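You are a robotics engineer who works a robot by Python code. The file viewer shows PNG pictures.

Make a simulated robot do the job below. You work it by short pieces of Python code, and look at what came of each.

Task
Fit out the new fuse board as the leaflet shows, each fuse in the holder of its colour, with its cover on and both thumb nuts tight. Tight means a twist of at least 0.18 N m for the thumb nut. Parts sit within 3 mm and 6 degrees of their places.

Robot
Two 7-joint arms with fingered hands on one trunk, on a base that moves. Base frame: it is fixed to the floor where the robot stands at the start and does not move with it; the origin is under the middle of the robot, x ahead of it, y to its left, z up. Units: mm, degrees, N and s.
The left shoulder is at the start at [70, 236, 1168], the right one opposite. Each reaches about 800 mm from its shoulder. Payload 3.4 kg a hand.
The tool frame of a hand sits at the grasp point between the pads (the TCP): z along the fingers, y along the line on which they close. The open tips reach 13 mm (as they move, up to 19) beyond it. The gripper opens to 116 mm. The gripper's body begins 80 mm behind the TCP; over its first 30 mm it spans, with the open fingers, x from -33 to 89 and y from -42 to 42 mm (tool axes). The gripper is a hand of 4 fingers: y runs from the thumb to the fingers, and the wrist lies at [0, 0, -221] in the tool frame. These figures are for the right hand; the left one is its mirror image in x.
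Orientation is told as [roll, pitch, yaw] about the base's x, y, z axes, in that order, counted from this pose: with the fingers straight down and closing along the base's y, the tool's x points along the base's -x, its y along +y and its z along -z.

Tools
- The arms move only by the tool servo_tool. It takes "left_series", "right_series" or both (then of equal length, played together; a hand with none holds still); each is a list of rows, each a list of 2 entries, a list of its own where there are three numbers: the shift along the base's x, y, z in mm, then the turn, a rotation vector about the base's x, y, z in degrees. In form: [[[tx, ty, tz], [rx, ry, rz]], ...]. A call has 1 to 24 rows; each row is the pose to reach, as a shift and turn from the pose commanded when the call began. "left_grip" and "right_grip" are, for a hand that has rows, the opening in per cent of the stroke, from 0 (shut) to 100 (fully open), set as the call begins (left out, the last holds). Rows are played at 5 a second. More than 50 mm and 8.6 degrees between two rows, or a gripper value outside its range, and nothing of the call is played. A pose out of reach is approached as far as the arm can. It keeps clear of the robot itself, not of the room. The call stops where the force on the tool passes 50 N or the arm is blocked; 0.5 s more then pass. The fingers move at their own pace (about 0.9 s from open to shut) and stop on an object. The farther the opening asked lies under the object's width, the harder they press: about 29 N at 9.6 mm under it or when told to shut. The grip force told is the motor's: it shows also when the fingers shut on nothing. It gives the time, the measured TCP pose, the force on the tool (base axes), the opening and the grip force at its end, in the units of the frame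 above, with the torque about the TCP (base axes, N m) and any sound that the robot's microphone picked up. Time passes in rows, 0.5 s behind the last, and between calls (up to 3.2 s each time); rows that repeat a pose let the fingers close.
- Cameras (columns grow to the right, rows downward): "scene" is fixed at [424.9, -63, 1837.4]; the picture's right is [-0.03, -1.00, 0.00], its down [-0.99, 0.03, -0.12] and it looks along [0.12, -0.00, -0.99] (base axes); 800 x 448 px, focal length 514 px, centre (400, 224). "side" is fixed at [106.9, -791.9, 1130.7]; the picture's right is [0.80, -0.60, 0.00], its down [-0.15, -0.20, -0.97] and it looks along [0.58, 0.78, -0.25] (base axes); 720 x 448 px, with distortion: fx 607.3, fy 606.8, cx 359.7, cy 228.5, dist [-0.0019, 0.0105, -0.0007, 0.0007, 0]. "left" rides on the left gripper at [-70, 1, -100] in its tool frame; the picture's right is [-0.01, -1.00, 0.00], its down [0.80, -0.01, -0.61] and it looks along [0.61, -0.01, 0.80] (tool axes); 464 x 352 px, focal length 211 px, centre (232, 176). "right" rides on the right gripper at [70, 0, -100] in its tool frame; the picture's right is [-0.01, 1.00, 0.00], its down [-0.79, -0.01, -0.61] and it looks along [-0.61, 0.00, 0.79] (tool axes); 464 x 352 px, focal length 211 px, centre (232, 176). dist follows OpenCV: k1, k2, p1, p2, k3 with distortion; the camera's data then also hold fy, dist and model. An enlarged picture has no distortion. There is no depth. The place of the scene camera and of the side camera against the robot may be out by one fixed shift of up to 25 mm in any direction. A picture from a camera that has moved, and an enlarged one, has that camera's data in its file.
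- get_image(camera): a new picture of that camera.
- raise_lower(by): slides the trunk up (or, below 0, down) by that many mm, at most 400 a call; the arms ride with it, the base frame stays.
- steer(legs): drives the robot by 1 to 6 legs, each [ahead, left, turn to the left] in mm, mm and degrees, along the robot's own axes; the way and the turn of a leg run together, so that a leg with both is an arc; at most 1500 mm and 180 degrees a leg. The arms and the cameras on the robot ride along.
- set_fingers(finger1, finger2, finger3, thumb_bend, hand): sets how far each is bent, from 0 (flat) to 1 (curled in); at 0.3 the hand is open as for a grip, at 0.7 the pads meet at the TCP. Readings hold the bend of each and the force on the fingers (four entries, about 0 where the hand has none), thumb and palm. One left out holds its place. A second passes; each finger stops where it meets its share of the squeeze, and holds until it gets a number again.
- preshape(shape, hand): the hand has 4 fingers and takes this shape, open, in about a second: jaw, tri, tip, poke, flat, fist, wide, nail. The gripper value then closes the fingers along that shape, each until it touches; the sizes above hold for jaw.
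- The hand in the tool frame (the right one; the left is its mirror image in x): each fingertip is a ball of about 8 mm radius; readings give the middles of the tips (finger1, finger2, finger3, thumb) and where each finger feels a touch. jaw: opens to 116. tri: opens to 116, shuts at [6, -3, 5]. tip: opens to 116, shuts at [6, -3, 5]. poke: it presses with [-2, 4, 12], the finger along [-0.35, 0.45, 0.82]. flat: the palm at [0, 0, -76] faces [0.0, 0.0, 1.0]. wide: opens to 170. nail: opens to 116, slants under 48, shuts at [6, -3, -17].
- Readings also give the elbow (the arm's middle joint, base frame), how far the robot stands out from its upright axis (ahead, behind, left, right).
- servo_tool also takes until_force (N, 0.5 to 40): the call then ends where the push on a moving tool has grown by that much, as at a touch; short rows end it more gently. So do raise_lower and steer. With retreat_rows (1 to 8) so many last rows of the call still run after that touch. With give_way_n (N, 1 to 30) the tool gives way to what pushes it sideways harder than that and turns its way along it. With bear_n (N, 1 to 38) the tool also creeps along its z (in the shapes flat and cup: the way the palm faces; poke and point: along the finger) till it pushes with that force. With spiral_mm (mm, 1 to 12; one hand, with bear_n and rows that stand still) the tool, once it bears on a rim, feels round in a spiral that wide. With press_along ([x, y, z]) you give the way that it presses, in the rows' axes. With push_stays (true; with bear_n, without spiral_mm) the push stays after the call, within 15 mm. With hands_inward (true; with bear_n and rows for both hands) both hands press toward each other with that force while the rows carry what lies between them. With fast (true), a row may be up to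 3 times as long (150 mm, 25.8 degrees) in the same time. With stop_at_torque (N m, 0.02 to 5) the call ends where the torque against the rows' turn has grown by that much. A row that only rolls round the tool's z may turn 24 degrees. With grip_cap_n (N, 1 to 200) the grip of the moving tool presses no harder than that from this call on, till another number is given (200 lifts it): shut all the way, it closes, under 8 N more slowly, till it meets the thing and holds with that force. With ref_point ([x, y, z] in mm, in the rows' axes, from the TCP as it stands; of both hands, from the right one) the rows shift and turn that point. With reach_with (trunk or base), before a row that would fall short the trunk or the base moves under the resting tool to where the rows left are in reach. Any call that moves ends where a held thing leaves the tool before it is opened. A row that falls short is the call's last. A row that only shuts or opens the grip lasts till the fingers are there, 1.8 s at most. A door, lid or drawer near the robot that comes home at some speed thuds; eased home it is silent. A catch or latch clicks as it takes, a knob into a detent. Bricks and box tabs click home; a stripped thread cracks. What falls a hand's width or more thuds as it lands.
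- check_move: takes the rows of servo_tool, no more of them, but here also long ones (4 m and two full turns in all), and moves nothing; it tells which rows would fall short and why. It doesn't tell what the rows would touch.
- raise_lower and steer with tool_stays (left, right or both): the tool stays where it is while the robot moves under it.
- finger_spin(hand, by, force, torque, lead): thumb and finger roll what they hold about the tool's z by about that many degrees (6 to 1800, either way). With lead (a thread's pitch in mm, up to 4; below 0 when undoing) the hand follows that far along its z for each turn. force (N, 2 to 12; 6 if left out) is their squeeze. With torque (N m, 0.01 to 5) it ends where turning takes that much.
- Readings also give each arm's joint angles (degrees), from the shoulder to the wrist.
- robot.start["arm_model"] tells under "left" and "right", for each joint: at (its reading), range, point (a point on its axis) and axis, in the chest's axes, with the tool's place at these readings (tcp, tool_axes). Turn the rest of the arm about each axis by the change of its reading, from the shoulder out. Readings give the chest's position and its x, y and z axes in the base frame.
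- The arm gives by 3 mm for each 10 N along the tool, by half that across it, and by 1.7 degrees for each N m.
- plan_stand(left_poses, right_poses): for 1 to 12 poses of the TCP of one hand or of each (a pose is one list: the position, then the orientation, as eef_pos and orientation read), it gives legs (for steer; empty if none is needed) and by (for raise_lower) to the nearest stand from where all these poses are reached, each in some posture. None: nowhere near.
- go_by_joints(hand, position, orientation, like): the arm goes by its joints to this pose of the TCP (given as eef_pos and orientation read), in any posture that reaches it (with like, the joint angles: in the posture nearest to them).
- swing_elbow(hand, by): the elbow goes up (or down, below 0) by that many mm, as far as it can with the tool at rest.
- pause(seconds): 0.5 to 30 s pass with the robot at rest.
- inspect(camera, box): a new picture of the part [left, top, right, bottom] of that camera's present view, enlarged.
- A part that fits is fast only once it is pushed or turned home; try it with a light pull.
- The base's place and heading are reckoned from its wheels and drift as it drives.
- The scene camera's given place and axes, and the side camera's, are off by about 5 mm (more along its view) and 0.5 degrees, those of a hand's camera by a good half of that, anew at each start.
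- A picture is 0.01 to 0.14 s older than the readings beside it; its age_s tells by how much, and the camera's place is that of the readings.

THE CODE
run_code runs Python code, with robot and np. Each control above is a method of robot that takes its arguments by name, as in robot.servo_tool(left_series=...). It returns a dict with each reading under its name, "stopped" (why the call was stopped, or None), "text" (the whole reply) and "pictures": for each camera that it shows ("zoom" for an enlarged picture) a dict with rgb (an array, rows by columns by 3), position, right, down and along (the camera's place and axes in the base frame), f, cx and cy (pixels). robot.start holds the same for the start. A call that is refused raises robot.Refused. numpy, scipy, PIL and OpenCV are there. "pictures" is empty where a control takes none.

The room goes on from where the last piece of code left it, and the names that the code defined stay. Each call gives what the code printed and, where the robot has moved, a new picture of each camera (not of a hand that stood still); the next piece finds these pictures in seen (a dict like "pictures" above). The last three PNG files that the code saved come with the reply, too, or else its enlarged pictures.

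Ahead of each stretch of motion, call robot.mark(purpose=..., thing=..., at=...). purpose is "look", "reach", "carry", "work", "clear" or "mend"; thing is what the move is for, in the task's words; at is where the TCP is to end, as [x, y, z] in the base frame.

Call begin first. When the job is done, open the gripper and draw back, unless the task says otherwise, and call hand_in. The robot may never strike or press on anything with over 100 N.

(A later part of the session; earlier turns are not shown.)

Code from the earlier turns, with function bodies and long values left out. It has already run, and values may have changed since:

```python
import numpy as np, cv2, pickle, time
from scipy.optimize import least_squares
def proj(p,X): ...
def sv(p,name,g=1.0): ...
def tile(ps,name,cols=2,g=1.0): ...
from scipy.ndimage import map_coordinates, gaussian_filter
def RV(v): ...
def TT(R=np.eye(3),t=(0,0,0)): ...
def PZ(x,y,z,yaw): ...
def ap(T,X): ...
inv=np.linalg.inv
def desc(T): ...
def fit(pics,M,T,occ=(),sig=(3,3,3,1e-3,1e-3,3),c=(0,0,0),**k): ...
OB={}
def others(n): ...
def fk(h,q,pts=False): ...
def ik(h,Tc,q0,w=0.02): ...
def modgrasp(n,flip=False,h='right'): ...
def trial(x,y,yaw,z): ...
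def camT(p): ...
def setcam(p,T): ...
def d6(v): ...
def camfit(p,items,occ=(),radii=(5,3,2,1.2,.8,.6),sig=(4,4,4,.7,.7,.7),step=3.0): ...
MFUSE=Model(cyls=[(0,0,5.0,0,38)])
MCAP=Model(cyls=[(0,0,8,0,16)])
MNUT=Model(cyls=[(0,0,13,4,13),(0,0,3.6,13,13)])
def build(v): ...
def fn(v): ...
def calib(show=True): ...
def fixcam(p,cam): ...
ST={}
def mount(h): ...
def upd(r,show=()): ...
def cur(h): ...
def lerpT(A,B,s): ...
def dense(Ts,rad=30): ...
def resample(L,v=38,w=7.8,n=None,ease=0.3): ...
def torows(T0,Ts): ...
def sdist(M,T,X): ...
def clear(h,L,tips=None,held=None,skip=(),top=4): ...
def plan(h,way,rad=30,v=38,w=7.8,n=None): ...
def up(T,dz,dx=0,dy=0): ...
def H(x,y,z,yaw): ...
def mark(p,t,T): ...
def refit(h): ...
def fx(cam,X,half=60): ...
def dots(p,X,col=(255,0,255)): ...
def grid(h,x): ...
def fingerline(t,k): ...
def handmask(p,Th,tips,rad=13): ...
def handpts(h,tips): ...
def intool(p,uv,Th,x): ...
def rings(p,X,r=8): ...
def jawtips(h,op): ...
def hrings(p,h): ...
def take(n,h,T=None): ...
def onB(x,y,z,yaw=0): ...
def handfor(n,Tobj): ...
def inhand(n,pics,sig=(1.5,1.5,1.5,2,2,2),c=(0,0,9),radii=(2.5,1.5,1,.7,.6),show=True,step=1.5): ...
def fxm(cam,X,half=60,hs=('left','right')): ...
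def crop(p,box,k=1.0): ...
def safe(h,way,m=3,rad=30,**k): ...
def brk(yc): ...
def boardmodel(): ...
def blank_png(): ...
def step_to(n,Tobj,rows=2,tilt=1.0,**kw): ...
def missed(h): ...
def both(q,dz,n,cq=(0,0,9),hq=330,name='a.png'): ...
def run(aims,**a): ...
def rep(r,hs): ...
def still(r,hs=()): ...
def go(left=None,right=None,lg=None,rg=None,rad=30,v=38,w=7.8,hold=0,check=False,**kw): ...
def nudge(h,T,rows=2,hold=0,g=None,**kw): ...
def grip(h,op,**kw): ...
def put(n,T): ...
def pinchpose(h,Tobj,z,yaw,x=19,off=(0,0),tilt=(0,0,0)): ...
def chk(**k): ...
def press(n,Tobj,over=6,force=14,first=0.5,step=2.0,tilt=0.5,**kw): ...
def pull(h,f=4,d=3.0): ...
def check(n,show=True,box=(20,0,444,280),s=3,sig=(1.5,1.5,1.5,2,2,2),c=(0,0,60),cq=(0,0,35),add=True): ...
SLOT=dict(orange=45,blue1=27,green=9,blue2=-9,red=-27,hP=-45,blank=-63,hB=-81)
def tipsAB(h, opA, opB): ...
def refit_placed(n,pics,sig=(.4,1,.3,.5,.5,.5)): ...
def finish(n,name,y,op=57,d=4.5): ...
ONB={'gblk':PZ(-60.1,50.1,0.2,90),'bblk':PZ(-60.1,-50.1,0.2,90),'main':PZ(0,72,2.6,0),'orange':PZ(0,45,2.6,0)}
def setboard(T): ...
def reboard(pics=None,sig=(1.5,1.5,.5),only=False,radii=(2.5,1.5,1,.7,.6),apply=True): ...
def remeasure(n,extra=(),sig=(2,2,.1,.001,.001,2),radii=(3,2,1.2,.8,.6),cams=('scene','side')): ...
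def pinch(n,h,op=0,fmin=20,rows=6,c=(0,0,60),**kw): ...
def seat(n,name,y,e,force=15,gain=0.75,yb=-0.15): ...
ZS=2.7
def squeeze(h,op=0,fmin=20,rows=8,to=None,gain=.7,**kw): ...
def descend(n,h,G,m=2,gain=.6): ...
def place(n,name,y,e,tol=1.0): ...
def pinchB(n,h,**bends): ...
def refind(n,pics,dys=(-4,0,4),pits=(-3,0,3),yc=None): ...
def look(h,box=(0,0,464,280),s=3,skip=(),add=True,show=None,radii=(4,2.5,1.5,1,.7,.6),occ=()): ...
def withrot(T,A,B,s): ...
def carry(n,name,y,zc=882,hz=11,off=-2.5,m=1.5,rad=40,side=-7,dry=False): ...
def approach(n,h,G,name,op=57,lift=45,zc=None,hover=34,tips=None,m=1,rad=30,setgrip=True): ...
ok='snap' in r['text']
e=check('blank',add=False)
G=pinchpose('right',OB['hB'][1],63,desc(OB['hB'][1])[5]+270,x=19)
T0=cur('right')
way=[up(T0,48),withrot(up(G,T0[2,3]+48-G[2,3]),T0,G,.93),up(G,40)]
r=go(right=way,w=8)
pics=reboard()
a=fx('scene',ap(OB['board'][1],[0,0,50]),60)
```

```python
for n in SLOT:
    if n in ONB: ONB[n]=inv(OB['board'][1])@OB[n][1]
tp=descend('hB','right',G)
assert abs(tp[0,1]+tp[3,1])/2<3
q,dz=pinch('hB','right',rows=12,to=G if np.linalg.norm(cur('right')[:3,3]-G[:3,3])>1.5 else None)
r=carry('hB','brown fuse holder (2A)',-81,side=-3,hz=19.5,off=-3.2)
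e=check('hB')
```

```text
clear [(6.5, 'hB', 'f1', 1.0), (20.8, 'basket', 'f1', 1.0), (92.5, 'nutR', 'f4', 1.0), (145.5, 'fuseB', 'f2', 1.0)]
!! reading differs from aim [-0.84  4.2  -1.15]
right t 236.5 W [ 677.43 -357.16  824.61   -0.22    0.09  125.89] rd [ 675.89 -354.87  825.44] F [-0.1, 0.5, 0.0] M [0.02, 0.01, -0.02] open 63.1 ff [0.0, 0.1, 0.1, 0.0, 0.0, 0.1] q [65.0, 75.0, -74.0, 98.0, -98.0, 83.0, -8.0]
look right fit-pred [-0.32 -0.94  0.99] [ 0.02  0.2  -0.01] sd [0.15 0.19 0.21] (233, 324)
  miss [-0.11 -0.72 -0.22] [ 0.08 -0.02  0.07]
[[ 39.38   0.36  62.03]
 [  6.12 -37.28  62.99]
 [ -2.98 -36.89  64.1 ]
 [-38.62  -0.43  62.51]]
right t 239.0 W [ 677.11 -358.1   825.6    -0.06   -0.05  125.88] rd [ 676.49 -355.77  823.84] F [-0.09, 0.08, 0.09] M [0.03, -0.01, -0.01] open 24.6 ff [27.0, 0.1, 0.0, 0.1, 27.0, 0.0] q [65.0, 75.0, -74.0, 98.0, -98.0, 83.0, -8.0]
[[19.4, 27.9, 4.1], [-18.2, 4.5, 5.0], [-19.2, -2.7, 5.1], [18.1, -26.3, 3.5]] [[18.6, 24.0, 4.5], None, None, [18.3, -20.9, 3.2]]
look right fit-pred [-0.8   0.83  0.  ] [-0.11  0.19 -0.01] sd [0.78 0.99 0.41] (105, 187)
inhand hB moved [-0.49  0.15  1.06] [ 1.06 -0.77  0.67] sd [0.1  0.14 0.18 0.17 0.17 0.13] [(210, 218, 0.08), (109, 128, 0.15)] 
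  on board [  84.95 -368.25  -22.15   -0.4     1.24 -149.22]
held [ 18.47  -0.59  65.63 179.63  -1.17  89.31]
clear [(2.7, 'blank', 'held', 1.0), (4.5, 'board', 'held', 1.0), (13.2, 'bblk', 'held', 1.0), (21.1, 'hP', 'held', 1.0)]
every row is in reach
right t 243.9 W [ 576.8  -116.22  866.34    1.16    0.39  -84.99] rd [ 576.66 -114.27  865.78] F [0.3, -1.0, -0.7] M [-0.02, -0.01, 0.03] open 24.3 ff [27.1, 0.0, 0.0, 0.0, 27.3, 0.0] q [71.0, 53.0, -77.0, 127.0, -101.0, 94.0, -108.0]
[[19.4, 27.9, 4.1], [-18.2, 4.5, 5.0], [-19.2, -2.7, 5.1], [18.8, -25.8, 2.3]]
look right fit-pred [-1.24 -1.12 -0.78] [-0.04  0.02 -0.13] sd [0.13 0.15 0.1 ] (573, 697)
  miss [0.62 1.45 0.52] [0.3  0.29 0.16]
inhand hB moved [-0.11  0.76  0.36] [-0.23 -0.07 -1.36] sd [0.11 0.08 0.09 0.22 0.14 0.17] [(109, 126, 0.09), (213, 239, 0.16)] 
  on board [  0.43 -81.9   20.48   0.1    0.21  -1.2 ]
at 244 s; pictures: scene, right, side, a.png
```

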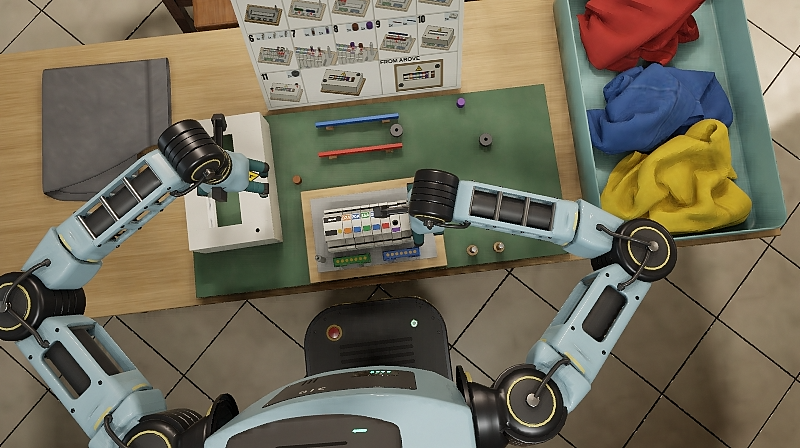

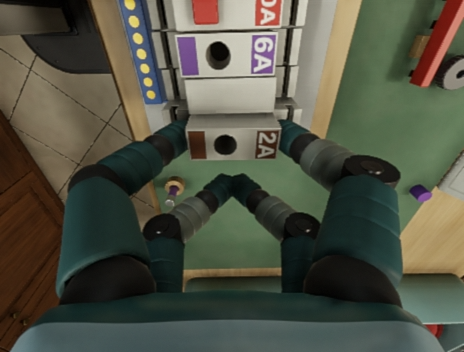

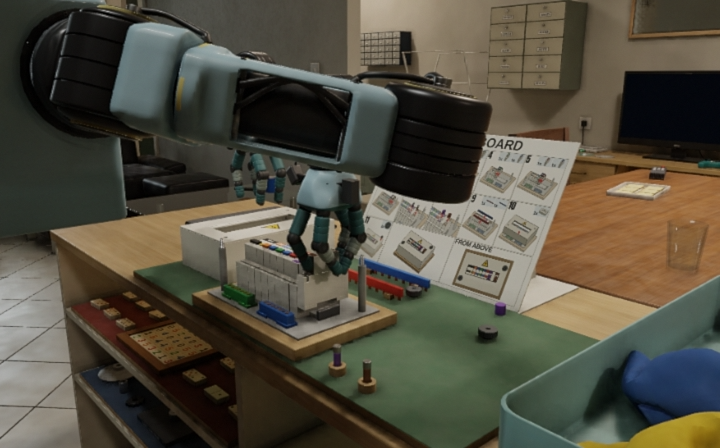

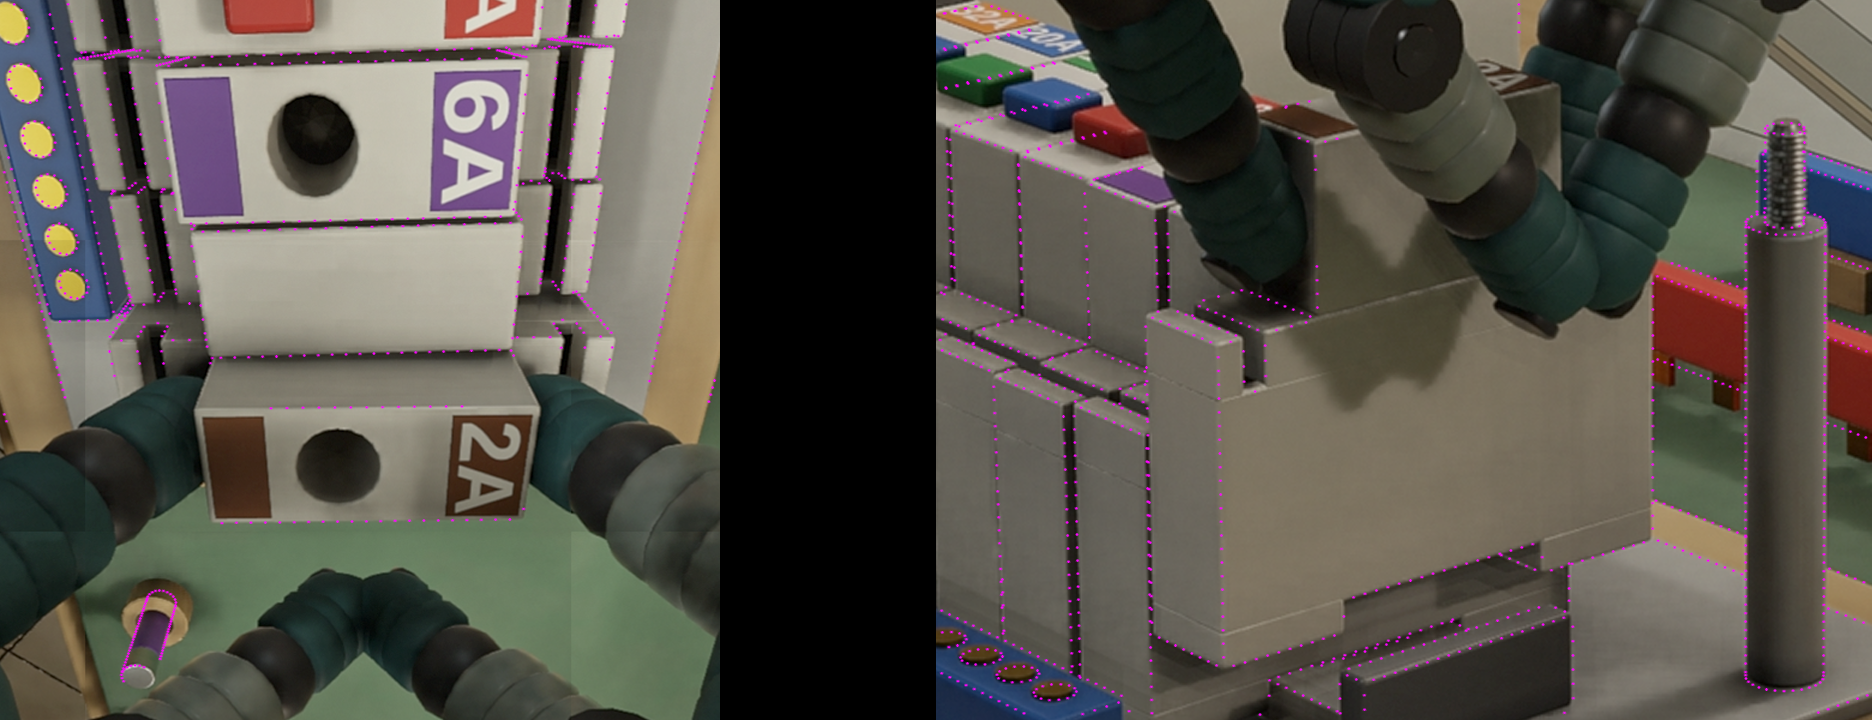

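```python
import inspect as _i
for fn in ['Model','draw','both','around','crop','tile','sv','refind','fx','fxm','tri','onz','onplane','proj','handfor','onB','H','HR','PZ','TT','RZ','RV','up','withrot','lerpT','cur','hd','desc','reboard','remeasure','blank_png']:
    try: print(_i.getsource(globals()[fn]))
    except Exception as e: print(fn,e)
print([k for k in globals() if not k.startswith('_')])
for n,(M,T) in OB.items(): print(n, np.round(desc(T),1))
```

```text
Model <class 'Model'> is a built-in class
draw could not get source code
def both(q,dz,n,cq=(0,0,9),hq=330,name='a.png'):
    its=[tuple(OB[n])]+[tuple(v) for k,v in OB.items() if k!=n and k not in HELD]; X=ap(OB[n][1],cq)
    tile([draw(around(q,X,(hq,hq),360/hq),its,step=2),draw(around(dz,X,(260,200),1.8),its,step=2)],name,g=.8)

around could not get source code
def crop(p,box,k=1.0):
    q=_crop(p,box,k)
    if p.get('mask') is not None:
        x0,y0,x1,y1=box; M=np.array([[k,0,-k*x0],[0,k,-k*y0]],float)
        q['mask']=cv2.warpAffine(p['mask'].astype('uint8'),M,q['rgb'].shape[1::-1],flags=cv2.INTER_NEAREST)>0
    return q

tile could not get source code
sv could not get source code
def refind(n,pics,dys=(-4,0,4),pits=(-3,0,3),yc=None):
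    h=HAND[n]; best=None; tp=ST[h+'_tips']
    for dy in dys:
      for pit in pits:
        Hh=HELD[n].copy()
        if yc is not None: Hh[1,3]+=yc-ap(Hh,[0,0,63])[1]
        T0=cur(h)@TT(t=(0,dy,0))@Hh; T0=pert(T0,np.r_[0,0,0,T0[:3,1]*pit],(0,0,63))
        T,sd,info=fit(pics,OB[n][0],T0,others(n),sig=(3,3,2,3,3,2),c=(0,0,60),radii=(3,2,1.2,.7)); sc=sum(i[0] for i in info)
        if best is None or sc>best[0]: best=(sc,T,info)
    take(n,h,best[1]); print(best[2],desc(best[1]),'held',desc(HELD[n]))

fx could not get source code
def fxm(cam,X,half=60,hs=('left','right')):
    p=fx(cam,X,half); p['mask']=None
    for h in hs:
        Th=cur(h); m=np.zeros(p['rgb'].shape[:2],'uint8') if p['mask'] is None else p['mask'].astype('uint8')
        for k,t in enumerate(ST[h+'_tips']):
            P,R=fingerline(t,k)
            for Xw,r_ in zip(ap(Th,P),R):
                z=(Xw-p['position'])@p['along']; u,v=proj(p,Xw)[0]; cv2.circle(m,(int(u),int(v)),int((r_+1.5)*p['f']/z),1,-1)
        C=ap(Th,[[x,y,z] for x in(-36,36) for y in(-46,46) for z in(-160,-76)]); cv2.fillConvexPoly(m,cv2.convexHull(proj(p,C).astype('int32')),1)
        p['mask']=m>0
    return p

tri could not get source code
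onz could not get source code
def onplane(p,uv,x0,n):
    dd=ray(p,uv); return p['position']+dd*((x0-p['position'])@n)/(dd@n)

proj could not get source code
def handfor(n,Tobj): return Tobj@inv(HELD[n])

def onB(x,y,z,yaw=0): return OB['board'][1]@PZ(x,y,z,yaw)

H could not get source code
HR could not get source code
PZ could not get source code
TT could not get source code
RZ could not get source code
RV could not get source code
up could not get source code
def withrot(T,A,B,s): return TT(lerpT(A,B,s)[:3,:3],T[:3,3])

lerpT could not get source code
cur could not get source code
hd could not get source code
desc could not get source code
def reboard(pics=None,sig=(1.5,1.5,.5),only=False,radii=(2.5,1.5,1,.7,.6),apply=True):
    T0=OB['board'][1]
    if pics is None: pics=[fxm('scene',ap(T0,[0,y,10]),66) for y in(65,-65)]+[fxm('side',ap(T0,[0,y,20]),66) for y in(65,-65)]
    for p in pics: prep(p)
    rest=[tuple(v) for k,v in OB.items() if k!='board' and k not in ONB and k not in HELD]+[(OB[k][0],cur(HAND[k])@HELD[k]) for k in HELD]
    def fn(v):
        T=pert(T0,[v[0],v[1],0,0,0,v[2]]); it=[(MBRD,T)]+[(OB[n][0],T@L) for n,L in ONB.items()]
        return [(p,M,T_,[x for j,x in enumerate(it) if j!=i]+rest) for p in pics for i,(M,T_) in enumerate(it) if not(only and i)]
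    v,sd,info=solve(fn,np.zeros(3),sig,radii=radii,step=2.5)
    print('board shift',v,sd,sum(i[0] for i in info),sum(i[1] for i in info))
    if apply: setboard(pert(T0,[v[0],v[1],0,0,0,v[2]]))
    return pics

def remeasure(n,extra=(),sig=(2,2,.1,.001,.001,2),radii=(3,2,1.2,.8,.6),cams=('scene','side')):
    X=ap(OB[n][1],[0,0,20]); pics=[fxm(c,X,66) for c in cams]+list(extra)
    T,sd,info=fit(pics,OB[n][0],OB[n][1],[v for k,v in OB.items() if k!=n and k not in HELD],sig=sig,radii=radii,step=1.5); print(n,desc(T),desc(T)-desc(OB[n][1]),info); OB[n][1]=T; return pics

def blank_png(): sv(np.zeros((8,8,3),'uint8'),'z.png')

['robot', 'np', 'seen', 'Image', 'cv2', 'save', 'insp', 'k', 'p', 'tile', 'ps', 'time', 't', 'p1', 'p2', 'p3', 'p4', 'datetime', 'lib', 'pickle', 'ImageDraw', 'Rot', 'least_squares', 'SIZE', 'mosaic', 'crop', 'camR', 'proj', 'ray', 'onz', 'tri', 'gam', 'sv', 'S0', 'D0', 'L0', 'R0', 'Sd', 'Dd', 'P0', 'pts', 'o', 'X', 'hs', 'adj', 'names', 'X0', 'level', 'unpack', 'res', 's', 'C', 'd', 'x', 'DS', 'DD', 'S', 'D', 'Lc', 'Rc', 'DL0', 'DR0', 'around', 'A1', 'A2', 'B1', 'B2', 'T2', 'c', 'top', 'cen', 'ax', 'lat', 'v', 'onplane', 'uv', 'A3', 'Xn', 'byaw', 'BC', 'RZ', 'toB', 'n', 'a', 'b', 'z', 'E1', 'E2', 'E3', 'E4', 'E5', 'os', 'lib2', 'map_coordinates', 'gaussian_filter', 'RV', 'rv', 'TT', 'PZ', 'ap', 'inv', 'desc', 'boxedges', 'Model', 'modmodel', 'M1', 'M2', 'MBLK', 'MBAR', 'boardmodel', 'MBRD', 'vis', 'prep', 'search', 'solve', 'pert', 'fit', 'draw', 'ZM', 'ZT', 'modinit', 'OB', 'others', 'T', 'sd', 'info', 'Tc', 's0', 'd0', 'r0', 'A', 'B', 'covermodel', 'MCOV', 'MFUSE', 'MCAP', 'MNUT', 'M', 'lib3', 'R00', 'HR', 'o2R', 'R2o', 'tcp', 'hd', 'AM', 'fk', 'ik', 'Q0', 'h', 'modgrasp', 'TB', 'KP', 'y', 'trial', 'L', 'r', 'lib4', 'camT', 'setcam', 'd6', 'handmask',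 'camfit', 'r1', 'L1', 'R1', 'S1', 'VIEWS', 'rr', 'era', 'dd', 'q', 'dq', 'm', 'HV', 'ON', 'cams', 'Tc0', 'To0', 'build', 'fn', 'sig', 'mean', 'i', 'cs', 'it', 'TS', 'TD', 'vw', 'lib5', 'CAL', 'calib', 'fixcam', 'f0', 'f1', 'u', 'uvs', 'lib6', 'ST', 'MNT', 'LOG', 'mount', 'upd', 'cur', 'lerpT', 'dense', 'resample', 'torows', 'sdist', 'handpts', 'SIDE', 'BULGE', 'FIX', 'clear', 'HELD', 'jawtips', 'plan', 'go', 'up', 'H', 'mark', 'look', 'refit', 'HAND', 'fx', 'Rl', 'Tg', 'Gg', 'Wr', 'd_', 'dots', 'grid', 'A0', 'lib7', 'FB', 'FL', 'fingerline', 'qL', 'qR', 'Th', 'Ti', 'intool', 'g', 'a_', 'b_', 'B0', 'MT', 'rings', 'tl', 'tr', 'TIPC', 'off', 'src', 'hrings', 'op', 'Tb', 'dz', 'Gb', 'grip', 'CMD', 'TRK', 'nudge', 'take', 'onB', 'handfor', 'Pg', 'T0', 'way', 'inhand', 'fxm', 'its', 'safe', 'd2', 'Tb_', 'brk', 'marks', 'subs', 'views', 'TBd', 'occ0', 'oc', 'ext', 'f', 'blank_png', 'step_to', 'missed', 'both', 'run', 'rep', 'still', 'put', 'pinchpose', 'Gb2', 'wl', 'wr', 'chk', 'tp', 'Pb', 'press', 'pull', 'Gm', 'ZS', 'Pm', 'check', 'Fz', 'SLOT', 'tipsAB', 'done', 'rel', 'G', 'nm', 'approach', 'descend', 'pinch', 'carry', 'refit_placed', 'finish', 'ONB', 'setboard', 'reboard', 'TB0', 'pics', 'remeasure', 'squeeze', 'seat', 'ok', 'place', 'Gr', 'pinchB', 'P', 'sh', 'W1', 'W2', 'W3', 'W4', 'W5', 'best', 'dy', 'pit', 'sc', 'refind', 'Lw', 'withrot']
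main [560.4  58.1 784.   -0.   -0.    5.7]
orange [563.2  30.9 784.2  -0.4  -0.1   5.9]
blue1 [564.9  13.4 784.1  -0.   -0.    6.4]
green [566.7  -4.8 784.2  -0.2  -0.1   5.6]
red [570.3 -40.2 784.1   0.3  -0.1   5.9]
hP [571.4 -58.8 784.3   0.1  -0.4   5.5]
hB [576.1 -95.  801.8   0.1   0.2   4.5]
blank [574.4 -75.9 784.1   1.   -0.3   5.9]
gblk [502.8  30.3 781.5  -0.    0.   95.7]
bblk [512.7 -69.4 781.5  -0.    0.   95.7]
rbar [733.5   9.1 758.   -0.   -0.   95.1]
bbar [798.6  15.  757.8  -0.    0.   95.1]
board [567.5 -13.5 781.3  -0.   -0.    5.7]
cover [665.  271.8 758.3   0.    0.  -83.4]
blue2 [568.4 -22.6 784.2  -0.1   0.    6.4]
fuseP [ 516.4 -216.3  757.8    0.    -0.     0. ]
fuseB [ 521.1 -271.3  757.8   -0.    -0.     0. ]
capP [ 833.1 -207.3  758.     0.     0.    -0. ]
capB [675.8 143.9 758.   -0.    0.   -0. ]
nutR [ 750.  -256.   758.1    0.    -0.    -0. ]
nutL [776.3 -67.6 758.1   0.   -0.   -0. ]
at 244 s; pictures: none, as the robot has not moved
```

```python
n='hB'; name='brown fuse holder'
mark('carry',name,handfor(n,onB(0,-81,ZS,0)))
r=step_to(n,onB(0.1,-81.6,12.5,-0.15),2,tilt=0.0,until_force=6)
e=check(n); print(e)
```

```text
right t 245.0 W [ 577.43 -114.47  858.88    0.9     0.72  -83.78] rd [ 576.36 -113.07  860.08] F [-1.1, 0.2, -0.1] M [-0.02, -0.03, -0.01] open 24.4 ff [27.3, 0.1, 0.0, 0.0, 27.3, 0.0] q [71.0, 53.0, -78.0, 127.0, -102.0, 93.0, -108.0]
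look right fit-pred [-1.3  -1.26  0.4 ] [-0.1   0.11 -0.02] sd [0.13 0.15 0.1 ] (546, 657)
  miss [-0.83  0.16  0.63] [ 0.05 -0.48 -0.15]
inhand hB moved [-0.04 -0.38  0.05] [0.4  0.01 0.81] sd [0.12 0.08 0.09 0.23 0.14 0.17] [(89, 109, 0.08), (218, 236, 0.13)] 
  on board [ -0.16 -81.31  13.19   0.5   -0.3    0.52]
[ -0.16 -81.31  13.19   0.5   -0.3    0.52]
at 245 s; pictures: scene, right, side, a.png
```

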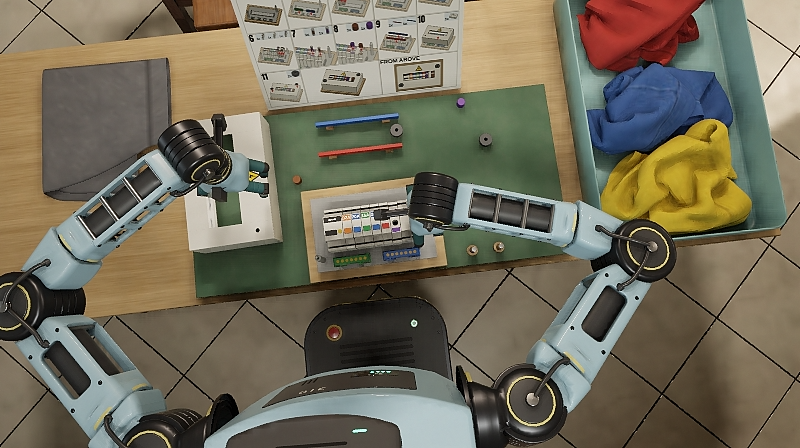

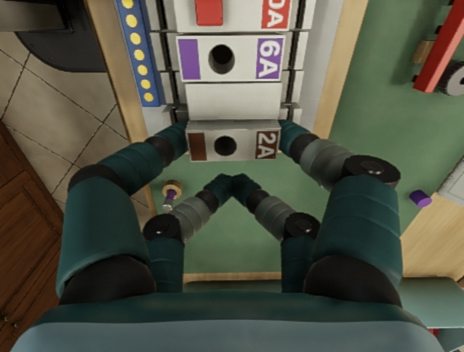

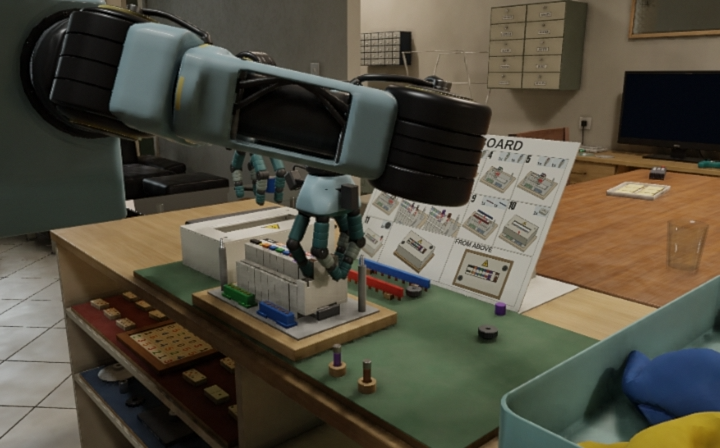

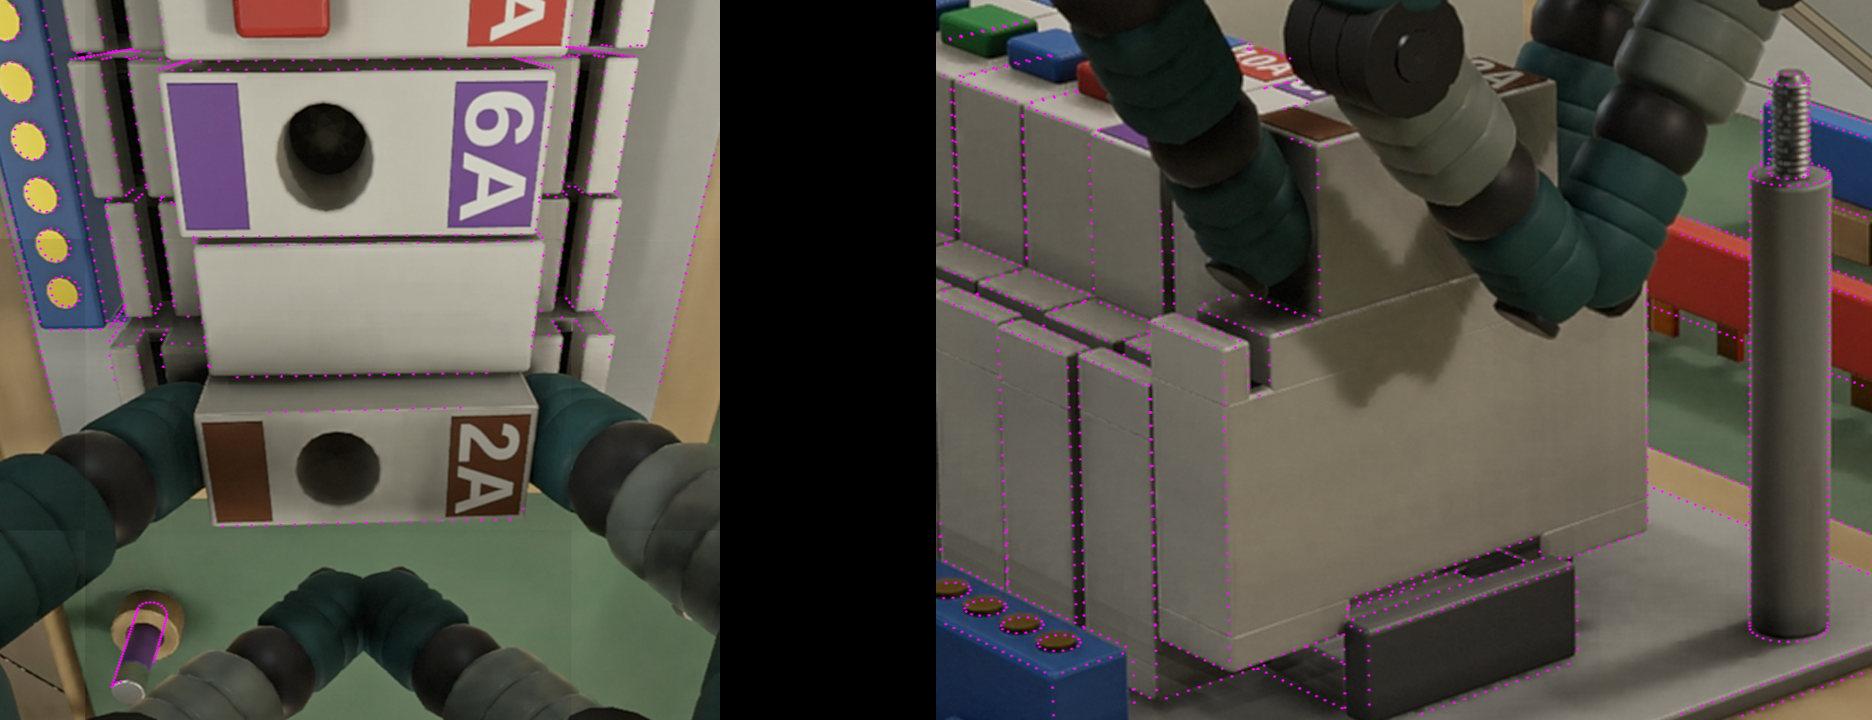

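```python
mark('work',name,handfor(n,onB(0,-81,ZS,0)))
r=press(n,onB(-0.05,-81.4,ZS,0.15),over=8,force=15,step=2.5,tilt=0.0)
ok='snap' in r['text']; print(ok, r['text'][-300:])
e=check(n,add=False,show=True); print(e)
```

```text
right t 247.3 W [ 577.52 -113.73  849.89    1.23    0.89  -84.49] rd [ 576.16 -114.17  849.98] F [-1.4, 1.5, -2.0] M [0.03, 0.0, -0.01] open 24.4 ff [27.5, 0.1, 0.1, 0.0, 28.5, 0.0] q [69.0, 53.0, -78.0, 127.0, -104.0, 92.0, -108.0]
   >> heard: snap | stopped in row 9 (right hand): the force on the tool changed by as much as was asked; the commanded pose now lies on the row's line, as far along as the tool got
True 196.3, 8.0, 1124.2]
chest axes: [[0.9963, 0.0855, -0.0026], [-0.0855, 0.9963, -0.0004], [0.0026, 0.0006, 1.0]]
heard: snap
stops so far: 1
stopped in row 9 (right hand): the force on the tool changed by as much as was asked; the commanded pose now lies on the row's line, as far along as the tool got
look right fit-pred [-0.96 -1.3  -0.55] [-0.06  0.07  0.05] sd [0.13 0.15 0.09] (523, 608)
  miss [-0.04 -0.63  0.31] [ 0.1   0.24 -0.15]
inhand hB moved [-0.57  0.07  0.07] [ 0.82 -0.55  0.01] sd [0.13 0.09 0.12 0.25 0.18 0.18] [(78, 88, 0.08), (183, 198, 0.16)] 
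  on board [ -0.26 -80.96   3.14   1.39  -0.7    0.01]
[ -0.26 -80.96   3.14   1.39  -0.7    0.01]
at 247 s; pictures: scene, right, side, a.png
```

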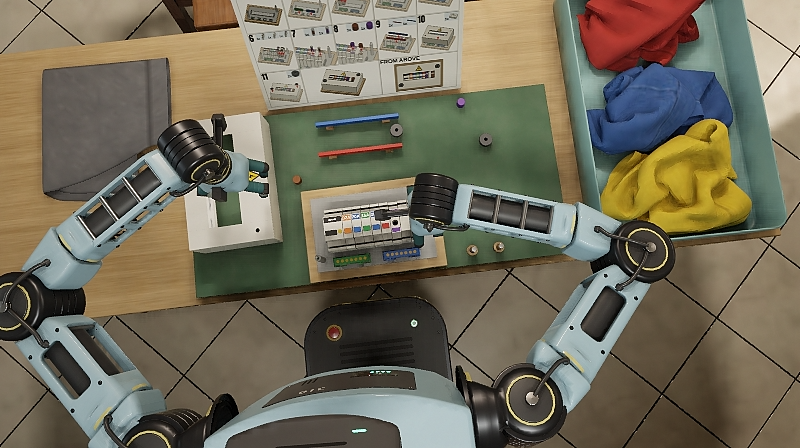

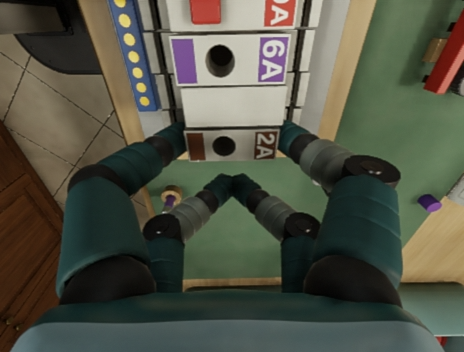

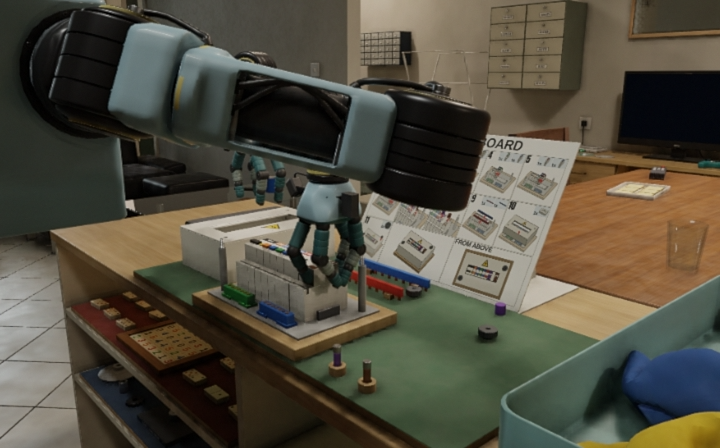

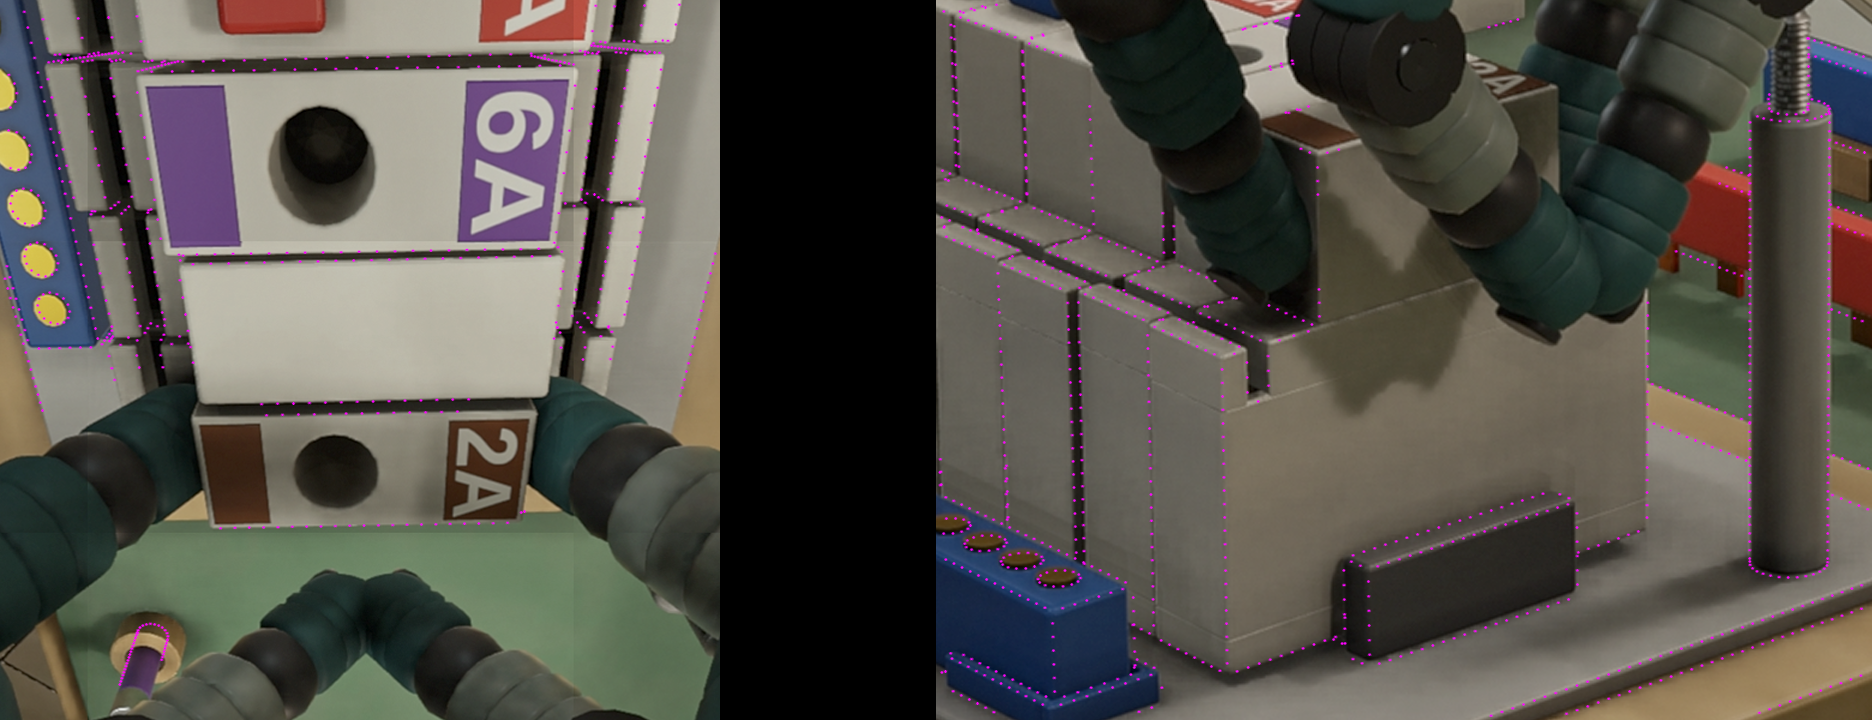

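```python
finish('hB',name,-81,op=None,d=3.5)
OB['hB'][1]=onB(0,0,0)@TT(RV([1.2,-0.5,0]),[-0.3,-81.0,2.9]); ONB['hB']=inv(OB['board'][1])@OB['hB'][1]
r=pinchB('hB','right',finger1=0.49,thumb_bend=0.49)
print(ST['right_tips'], r['right_finger forces'])
```

```text
right t 247.9 W [ 576.56 -115.03  850.33    1.15    0.84  -84.44] rd [ 574.76 -115.57  849.78] F [-0.2, 1.3, -6.8] M [-0.11, 0.04, -0.03] open 24.4 ff [27.4, 0.1, 0.0, 0.0, 28.0, 0.0] q [70.0, 53.0, -78.0, 127.0, -104.0, 92.0, -108.0]
pull -6.8
right t 249.1 W [ 576.56 -115.03  850.33    1.15    0.84  -84.44] rd [ 576.46 -115.87  852.58] F [0.25, 0.43, -1.93] M [0.0, 0.0, -0.03] open 63.2 ff [0.1, 0.0, 0.0, 0.0, 0.0, 0.0] q [70.0, 53.0, -78.0, 127.0, -103.0, 92.0, -108.0]
[[19.3, 38.7, 5.1], [-18.2, 4.5, 5.0], [-19.2, -2.7, 5.1], [17.6, -38.8, 4.1]] [0.48, 0.71, 0.72, 0.48] None
[[ 19.3  38.7   5.1]
 [-18.2   4.5   5. ]
 [-19.2  -2.7   5.1]
 [ 17.6 -38.8   4.1]] [0.1, 0.0, 0.0, 0.0, 0.0, 0.0]
at 249 s; pictures: scene, right, side
```

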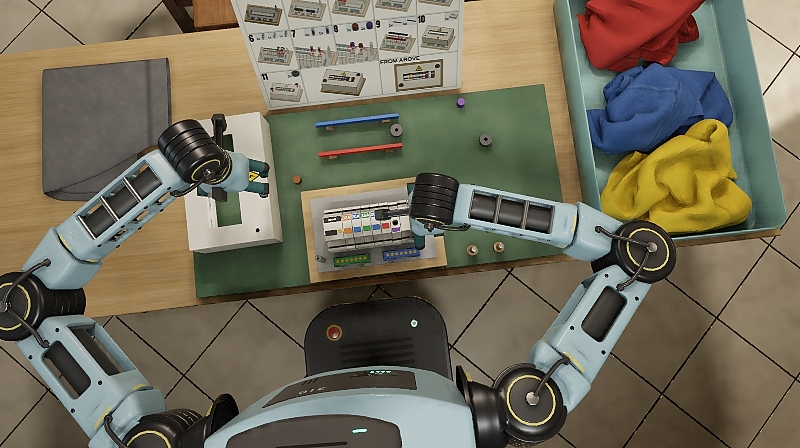

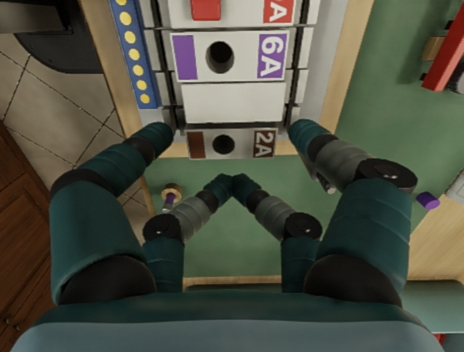

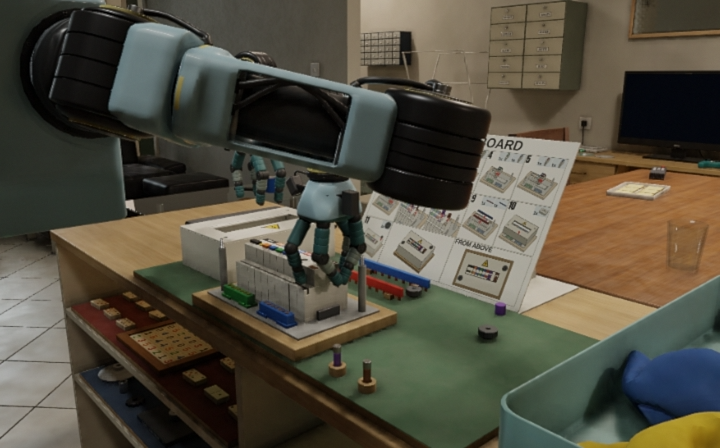

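```python
q=look('right',s=4,box=(100,0,364,260))
sv(crop(q,(200,60,860,960),1.3),'a.png',0.8)
dzF=fx('side',[519,-244,780],40); sv(dzF,'b.png',0.8)
print(dzF['rgb'].shape,q['rgb'].shape)
r_=robot.inspect(camera='side',box=[360,195,480,270]); pL=r_['pictures']['zoom']
r2=robot.inspect(camera='scene',box=[255,10,385,85]); pL2=r2['pictures']['zoom']
tile([pL,pL2],'c.png',g=0.9)
print(MFUSE.__dict__.keys())
```

```text
look right fit-pred [-1.17 -0.59  0.12] [-0.02  0.04  0.03] sd [0.16 0.18 0.11] (510, 630)
(450, 720, 3) (1040, 1056, 3)
dict_keys(['boxes', 'edges', 'cyls'])
at 249 s; pictures: a.png, b.png, c.png
```

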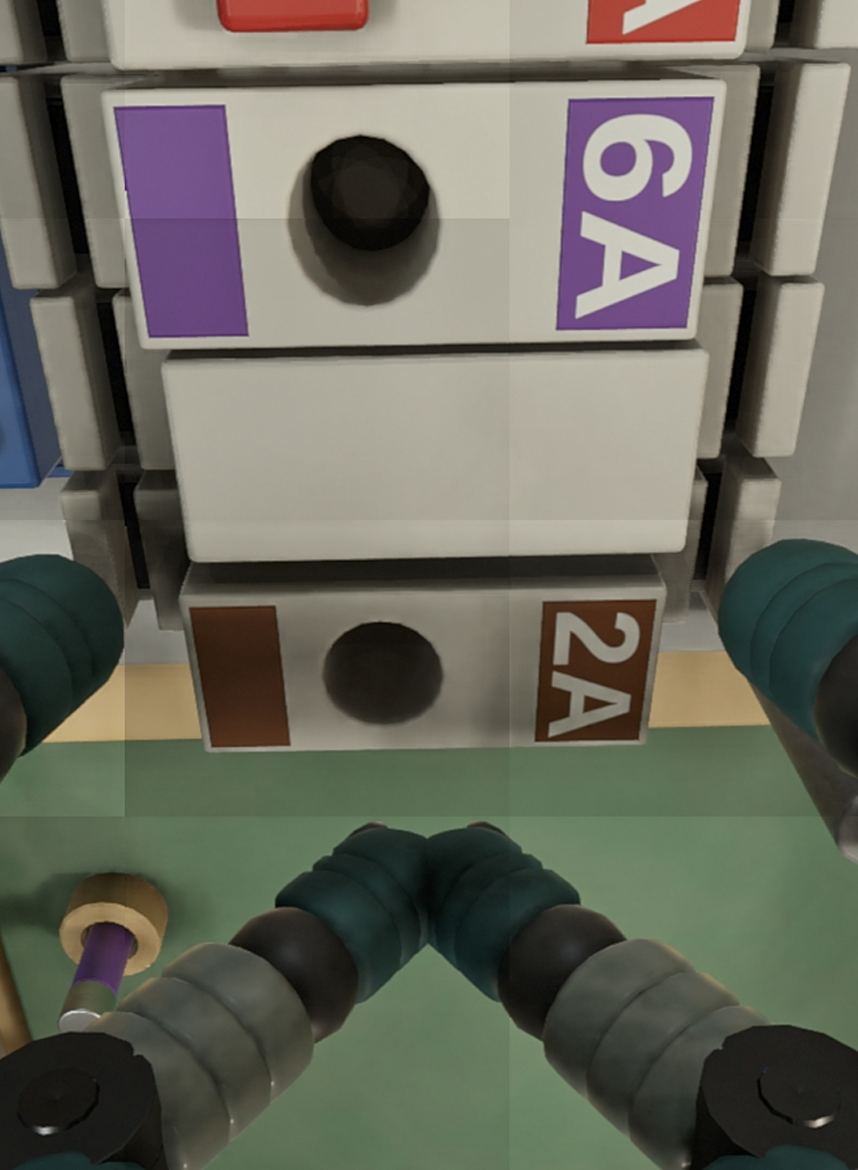

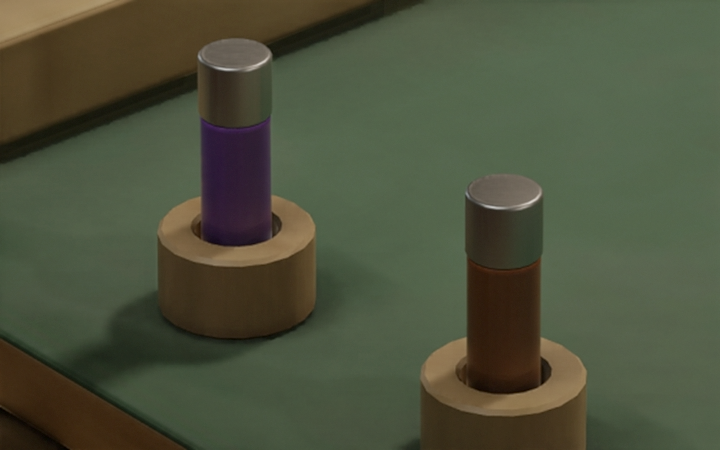

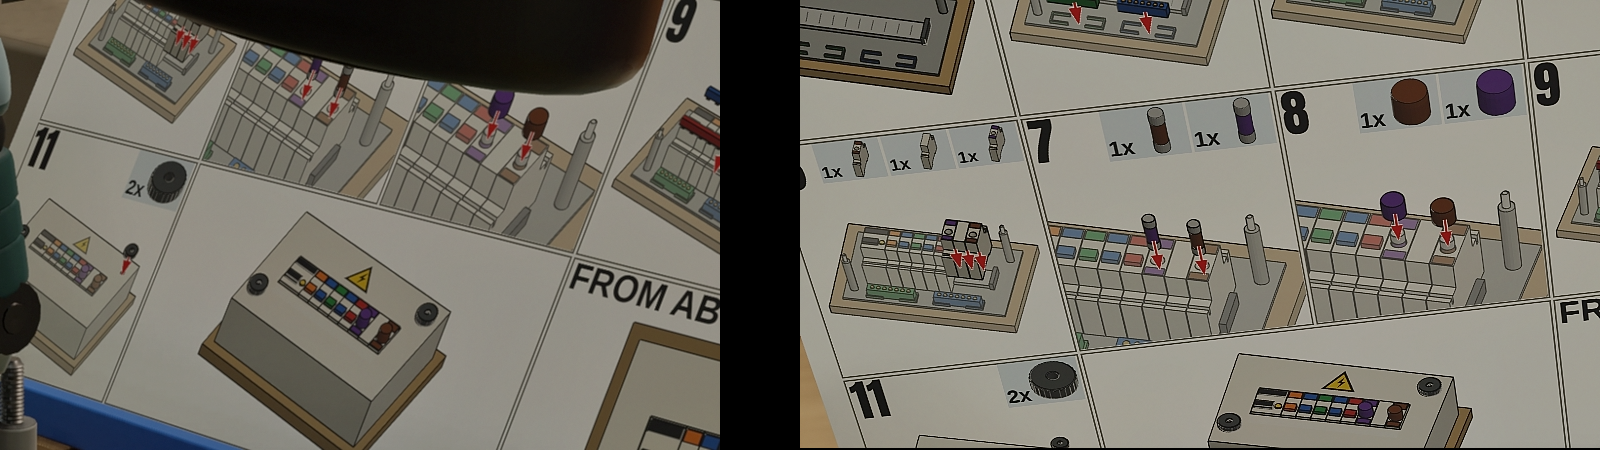

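```python
r2=robot.inspect(camera='scene',box=[325,35,385,69]); pL2=r2['pictures']['zoom']
r3=robot.inspect(camera='scene',box=[290,38,350,72]); pL3=r3['pictures']['zoom']
tile([pL3,pL2],'c.png',g=0.9)
print(MFUSE.cyls,MCAP.cyls,MNUT.cyls)
import matplotlib
def rimfit(q,Tm,c0,r0,z,rad=1.0,n=60):
    # edges of a circle on plane z of frame Tm
    g=gaussian_filter(q['rgb'].astype(float).mean(2),1.0); out=[]
    for a in np.linspace(0,2*np.pi,n,endpoint=False):
        rs=np.linspace(r0-rad,r0+rad,41); P=np.c_[c0[0]+rs*np.cos(a),c0[1]+rs*np.sin(a),np.full(41,z)]
        uv=proj(q,ap(Tm,P)); v=map_coordinates(g,[uv[:,1],uv[:,0]],order=1); d=np.abs(np.gradient(v)); k=np.argmax(d)
        if 0<k<40: out.append(P[k,:2])
    out=np.array(out); res=least_squares(lambda v:np.linalg.norm(out-v[:2],axis=1)-v[2],[c0[0],c0[1],r0],loss='soft_l1',f_scale=0.1)
    return res.x,len(out),np.std(res.fun)
for n_ in('hP','hB'):
    T,sd,info=fit([q,fxm('side',ap(OB[n_][1],[0,0,45]),66)],OB[n_][0],OB[n_][1],others(n_),sig=(.6,.6,.3,1,1,1),c=(0,0,10),radii=(1.5,1,.7,.6),step=1.2)
    print(n_,desc(inv(OB['board'][1])@T),info,rimfit(q,T,(-4,0),5.7,74.7))
    x,_,_=rimfit(q,T,(-4,0),5.7,74.7); print('hole on board',ap(inv(OB['board'][1])@T,[x[0],x[1],74.7]))
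```

```text
[(0, 0, 5.0, 0, 38)] [(0, 0, 8, 0, 16)] [(0, 0, 13, 4, 13), (0, 0, 3.6, 13, 13)]
Traceback (most recent call last):
  File "code95", line 6, in <module>
    import matplotlib
ModuleNotFoundError: No module named 'matplotlib'
at 249 s; pictures: c.png
```

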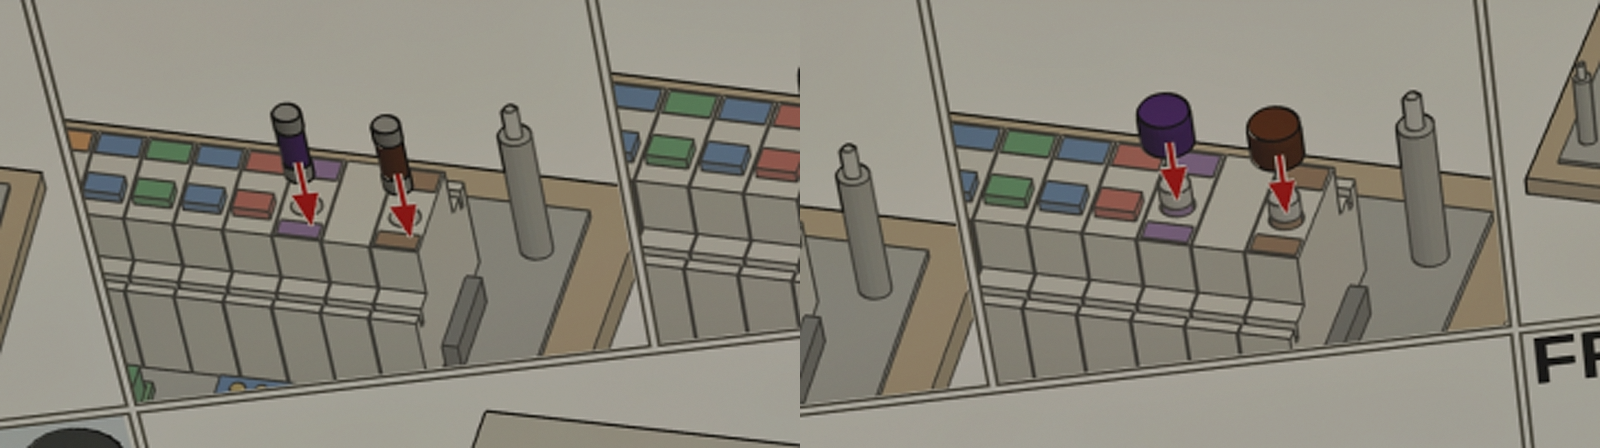

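```python
def rimfit(q,Tm,c0,r0,z,rad=1.0,n=60,arc=None):
    g=gaussian_filter(q['rgb'].astype(float).mean(2),1.0); out=[]
    for a in np.linspace(*(arc or (0,2*np.pi)),n,endpoint=False):
        rs=np.linspace(r0-rad,r0+rad,41); P=np.c_[c0[0]+rs*np.cos(a),c0[1]+rs*np.sin(a),np.full(41,z)]
        uv=proj(q,ap(Tm,P)); v=map_coordinates(g,[uv[:,1],uv[:,0]],order=1); d=np.abs(np.gradient(v)); k=np.argmax(d)
        if 0<k<40: out.append(P[k,:2])
    out=np.array(out); res=least_squares(lambda v:np.linalg.norm(out-v[:2],axis=1)-v[2],[c0[0],c0[1],r0],loss='soft_l1',f_scale=0.1)
    return res.x,len(out),np.std(res.fun)
for n_ in('hP','hB'):
    T,sd,info=fit([q,fxm('side',ap(OB[n_][1],[0,0,45]),66)],OB[n_][0],OB[n_][1],others(n_),sig=(.6,.6,.3,1,1,1),c=(0,0,10),radii=(1.5,1,.7,.6),step=1.2)
    x,k_,s_=rimfit(q,T,(-4,0),5.7,74.7)
    print(n_,desc(inv(OB['board'][1])@T),info,x,k_,s_)
    print('hole on board',ap(inv(OB['board'][1])@T,[x[0],x[1],74.7]))
    if n_=='hP':
        for z in(44,48,50,52,54): print(z,rimfit(q,T,x[:2],5.3,z,rad=1.5,arc=(np.pi*1.05,np.pi*1.95)))
    OB[n_][1]=T; ONB[n_]=inv(OB['board'][1])@T
blank_png()
```

```text
hP [ -0.62 -45.33   3.01   0.22  -0.36  -0.17] [(274, 345, 0.07), (155, 163, 0.14)] [-4.03 -0.03  5.73] 60 0.04328743780666391
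hole on board [ -5.12 -45.63  77.68]
44 (array([-4.18, -0.39,  6.02]), 59, np.float64(0.5465489669940284))
48 (array([-4.09,  0.05,  5.87]), 55, np.float64(0.16120463419947145))
50 (array([-4.03,  0.36,  5.87]), 54, np.float64(0.234824299371729))
52 (array([-4.13,  1.63,  6.76]), 55, np.float64(0.22266987755795337))
54 (array([-4.14,  2.17,  7.01]), 53, np.float64(0.2219377917367477))
hB [ -0.18 -81.08   3.34   1.93  -0.6    0.37] [(140, 176, 0.17), (260, 286, 0.13)] [-4.18 -0.42  5.78] 60 0.06679092525255131
hole on board [ -5.13 -84.05  77.93]
at 249 s; pictures: z.png
```

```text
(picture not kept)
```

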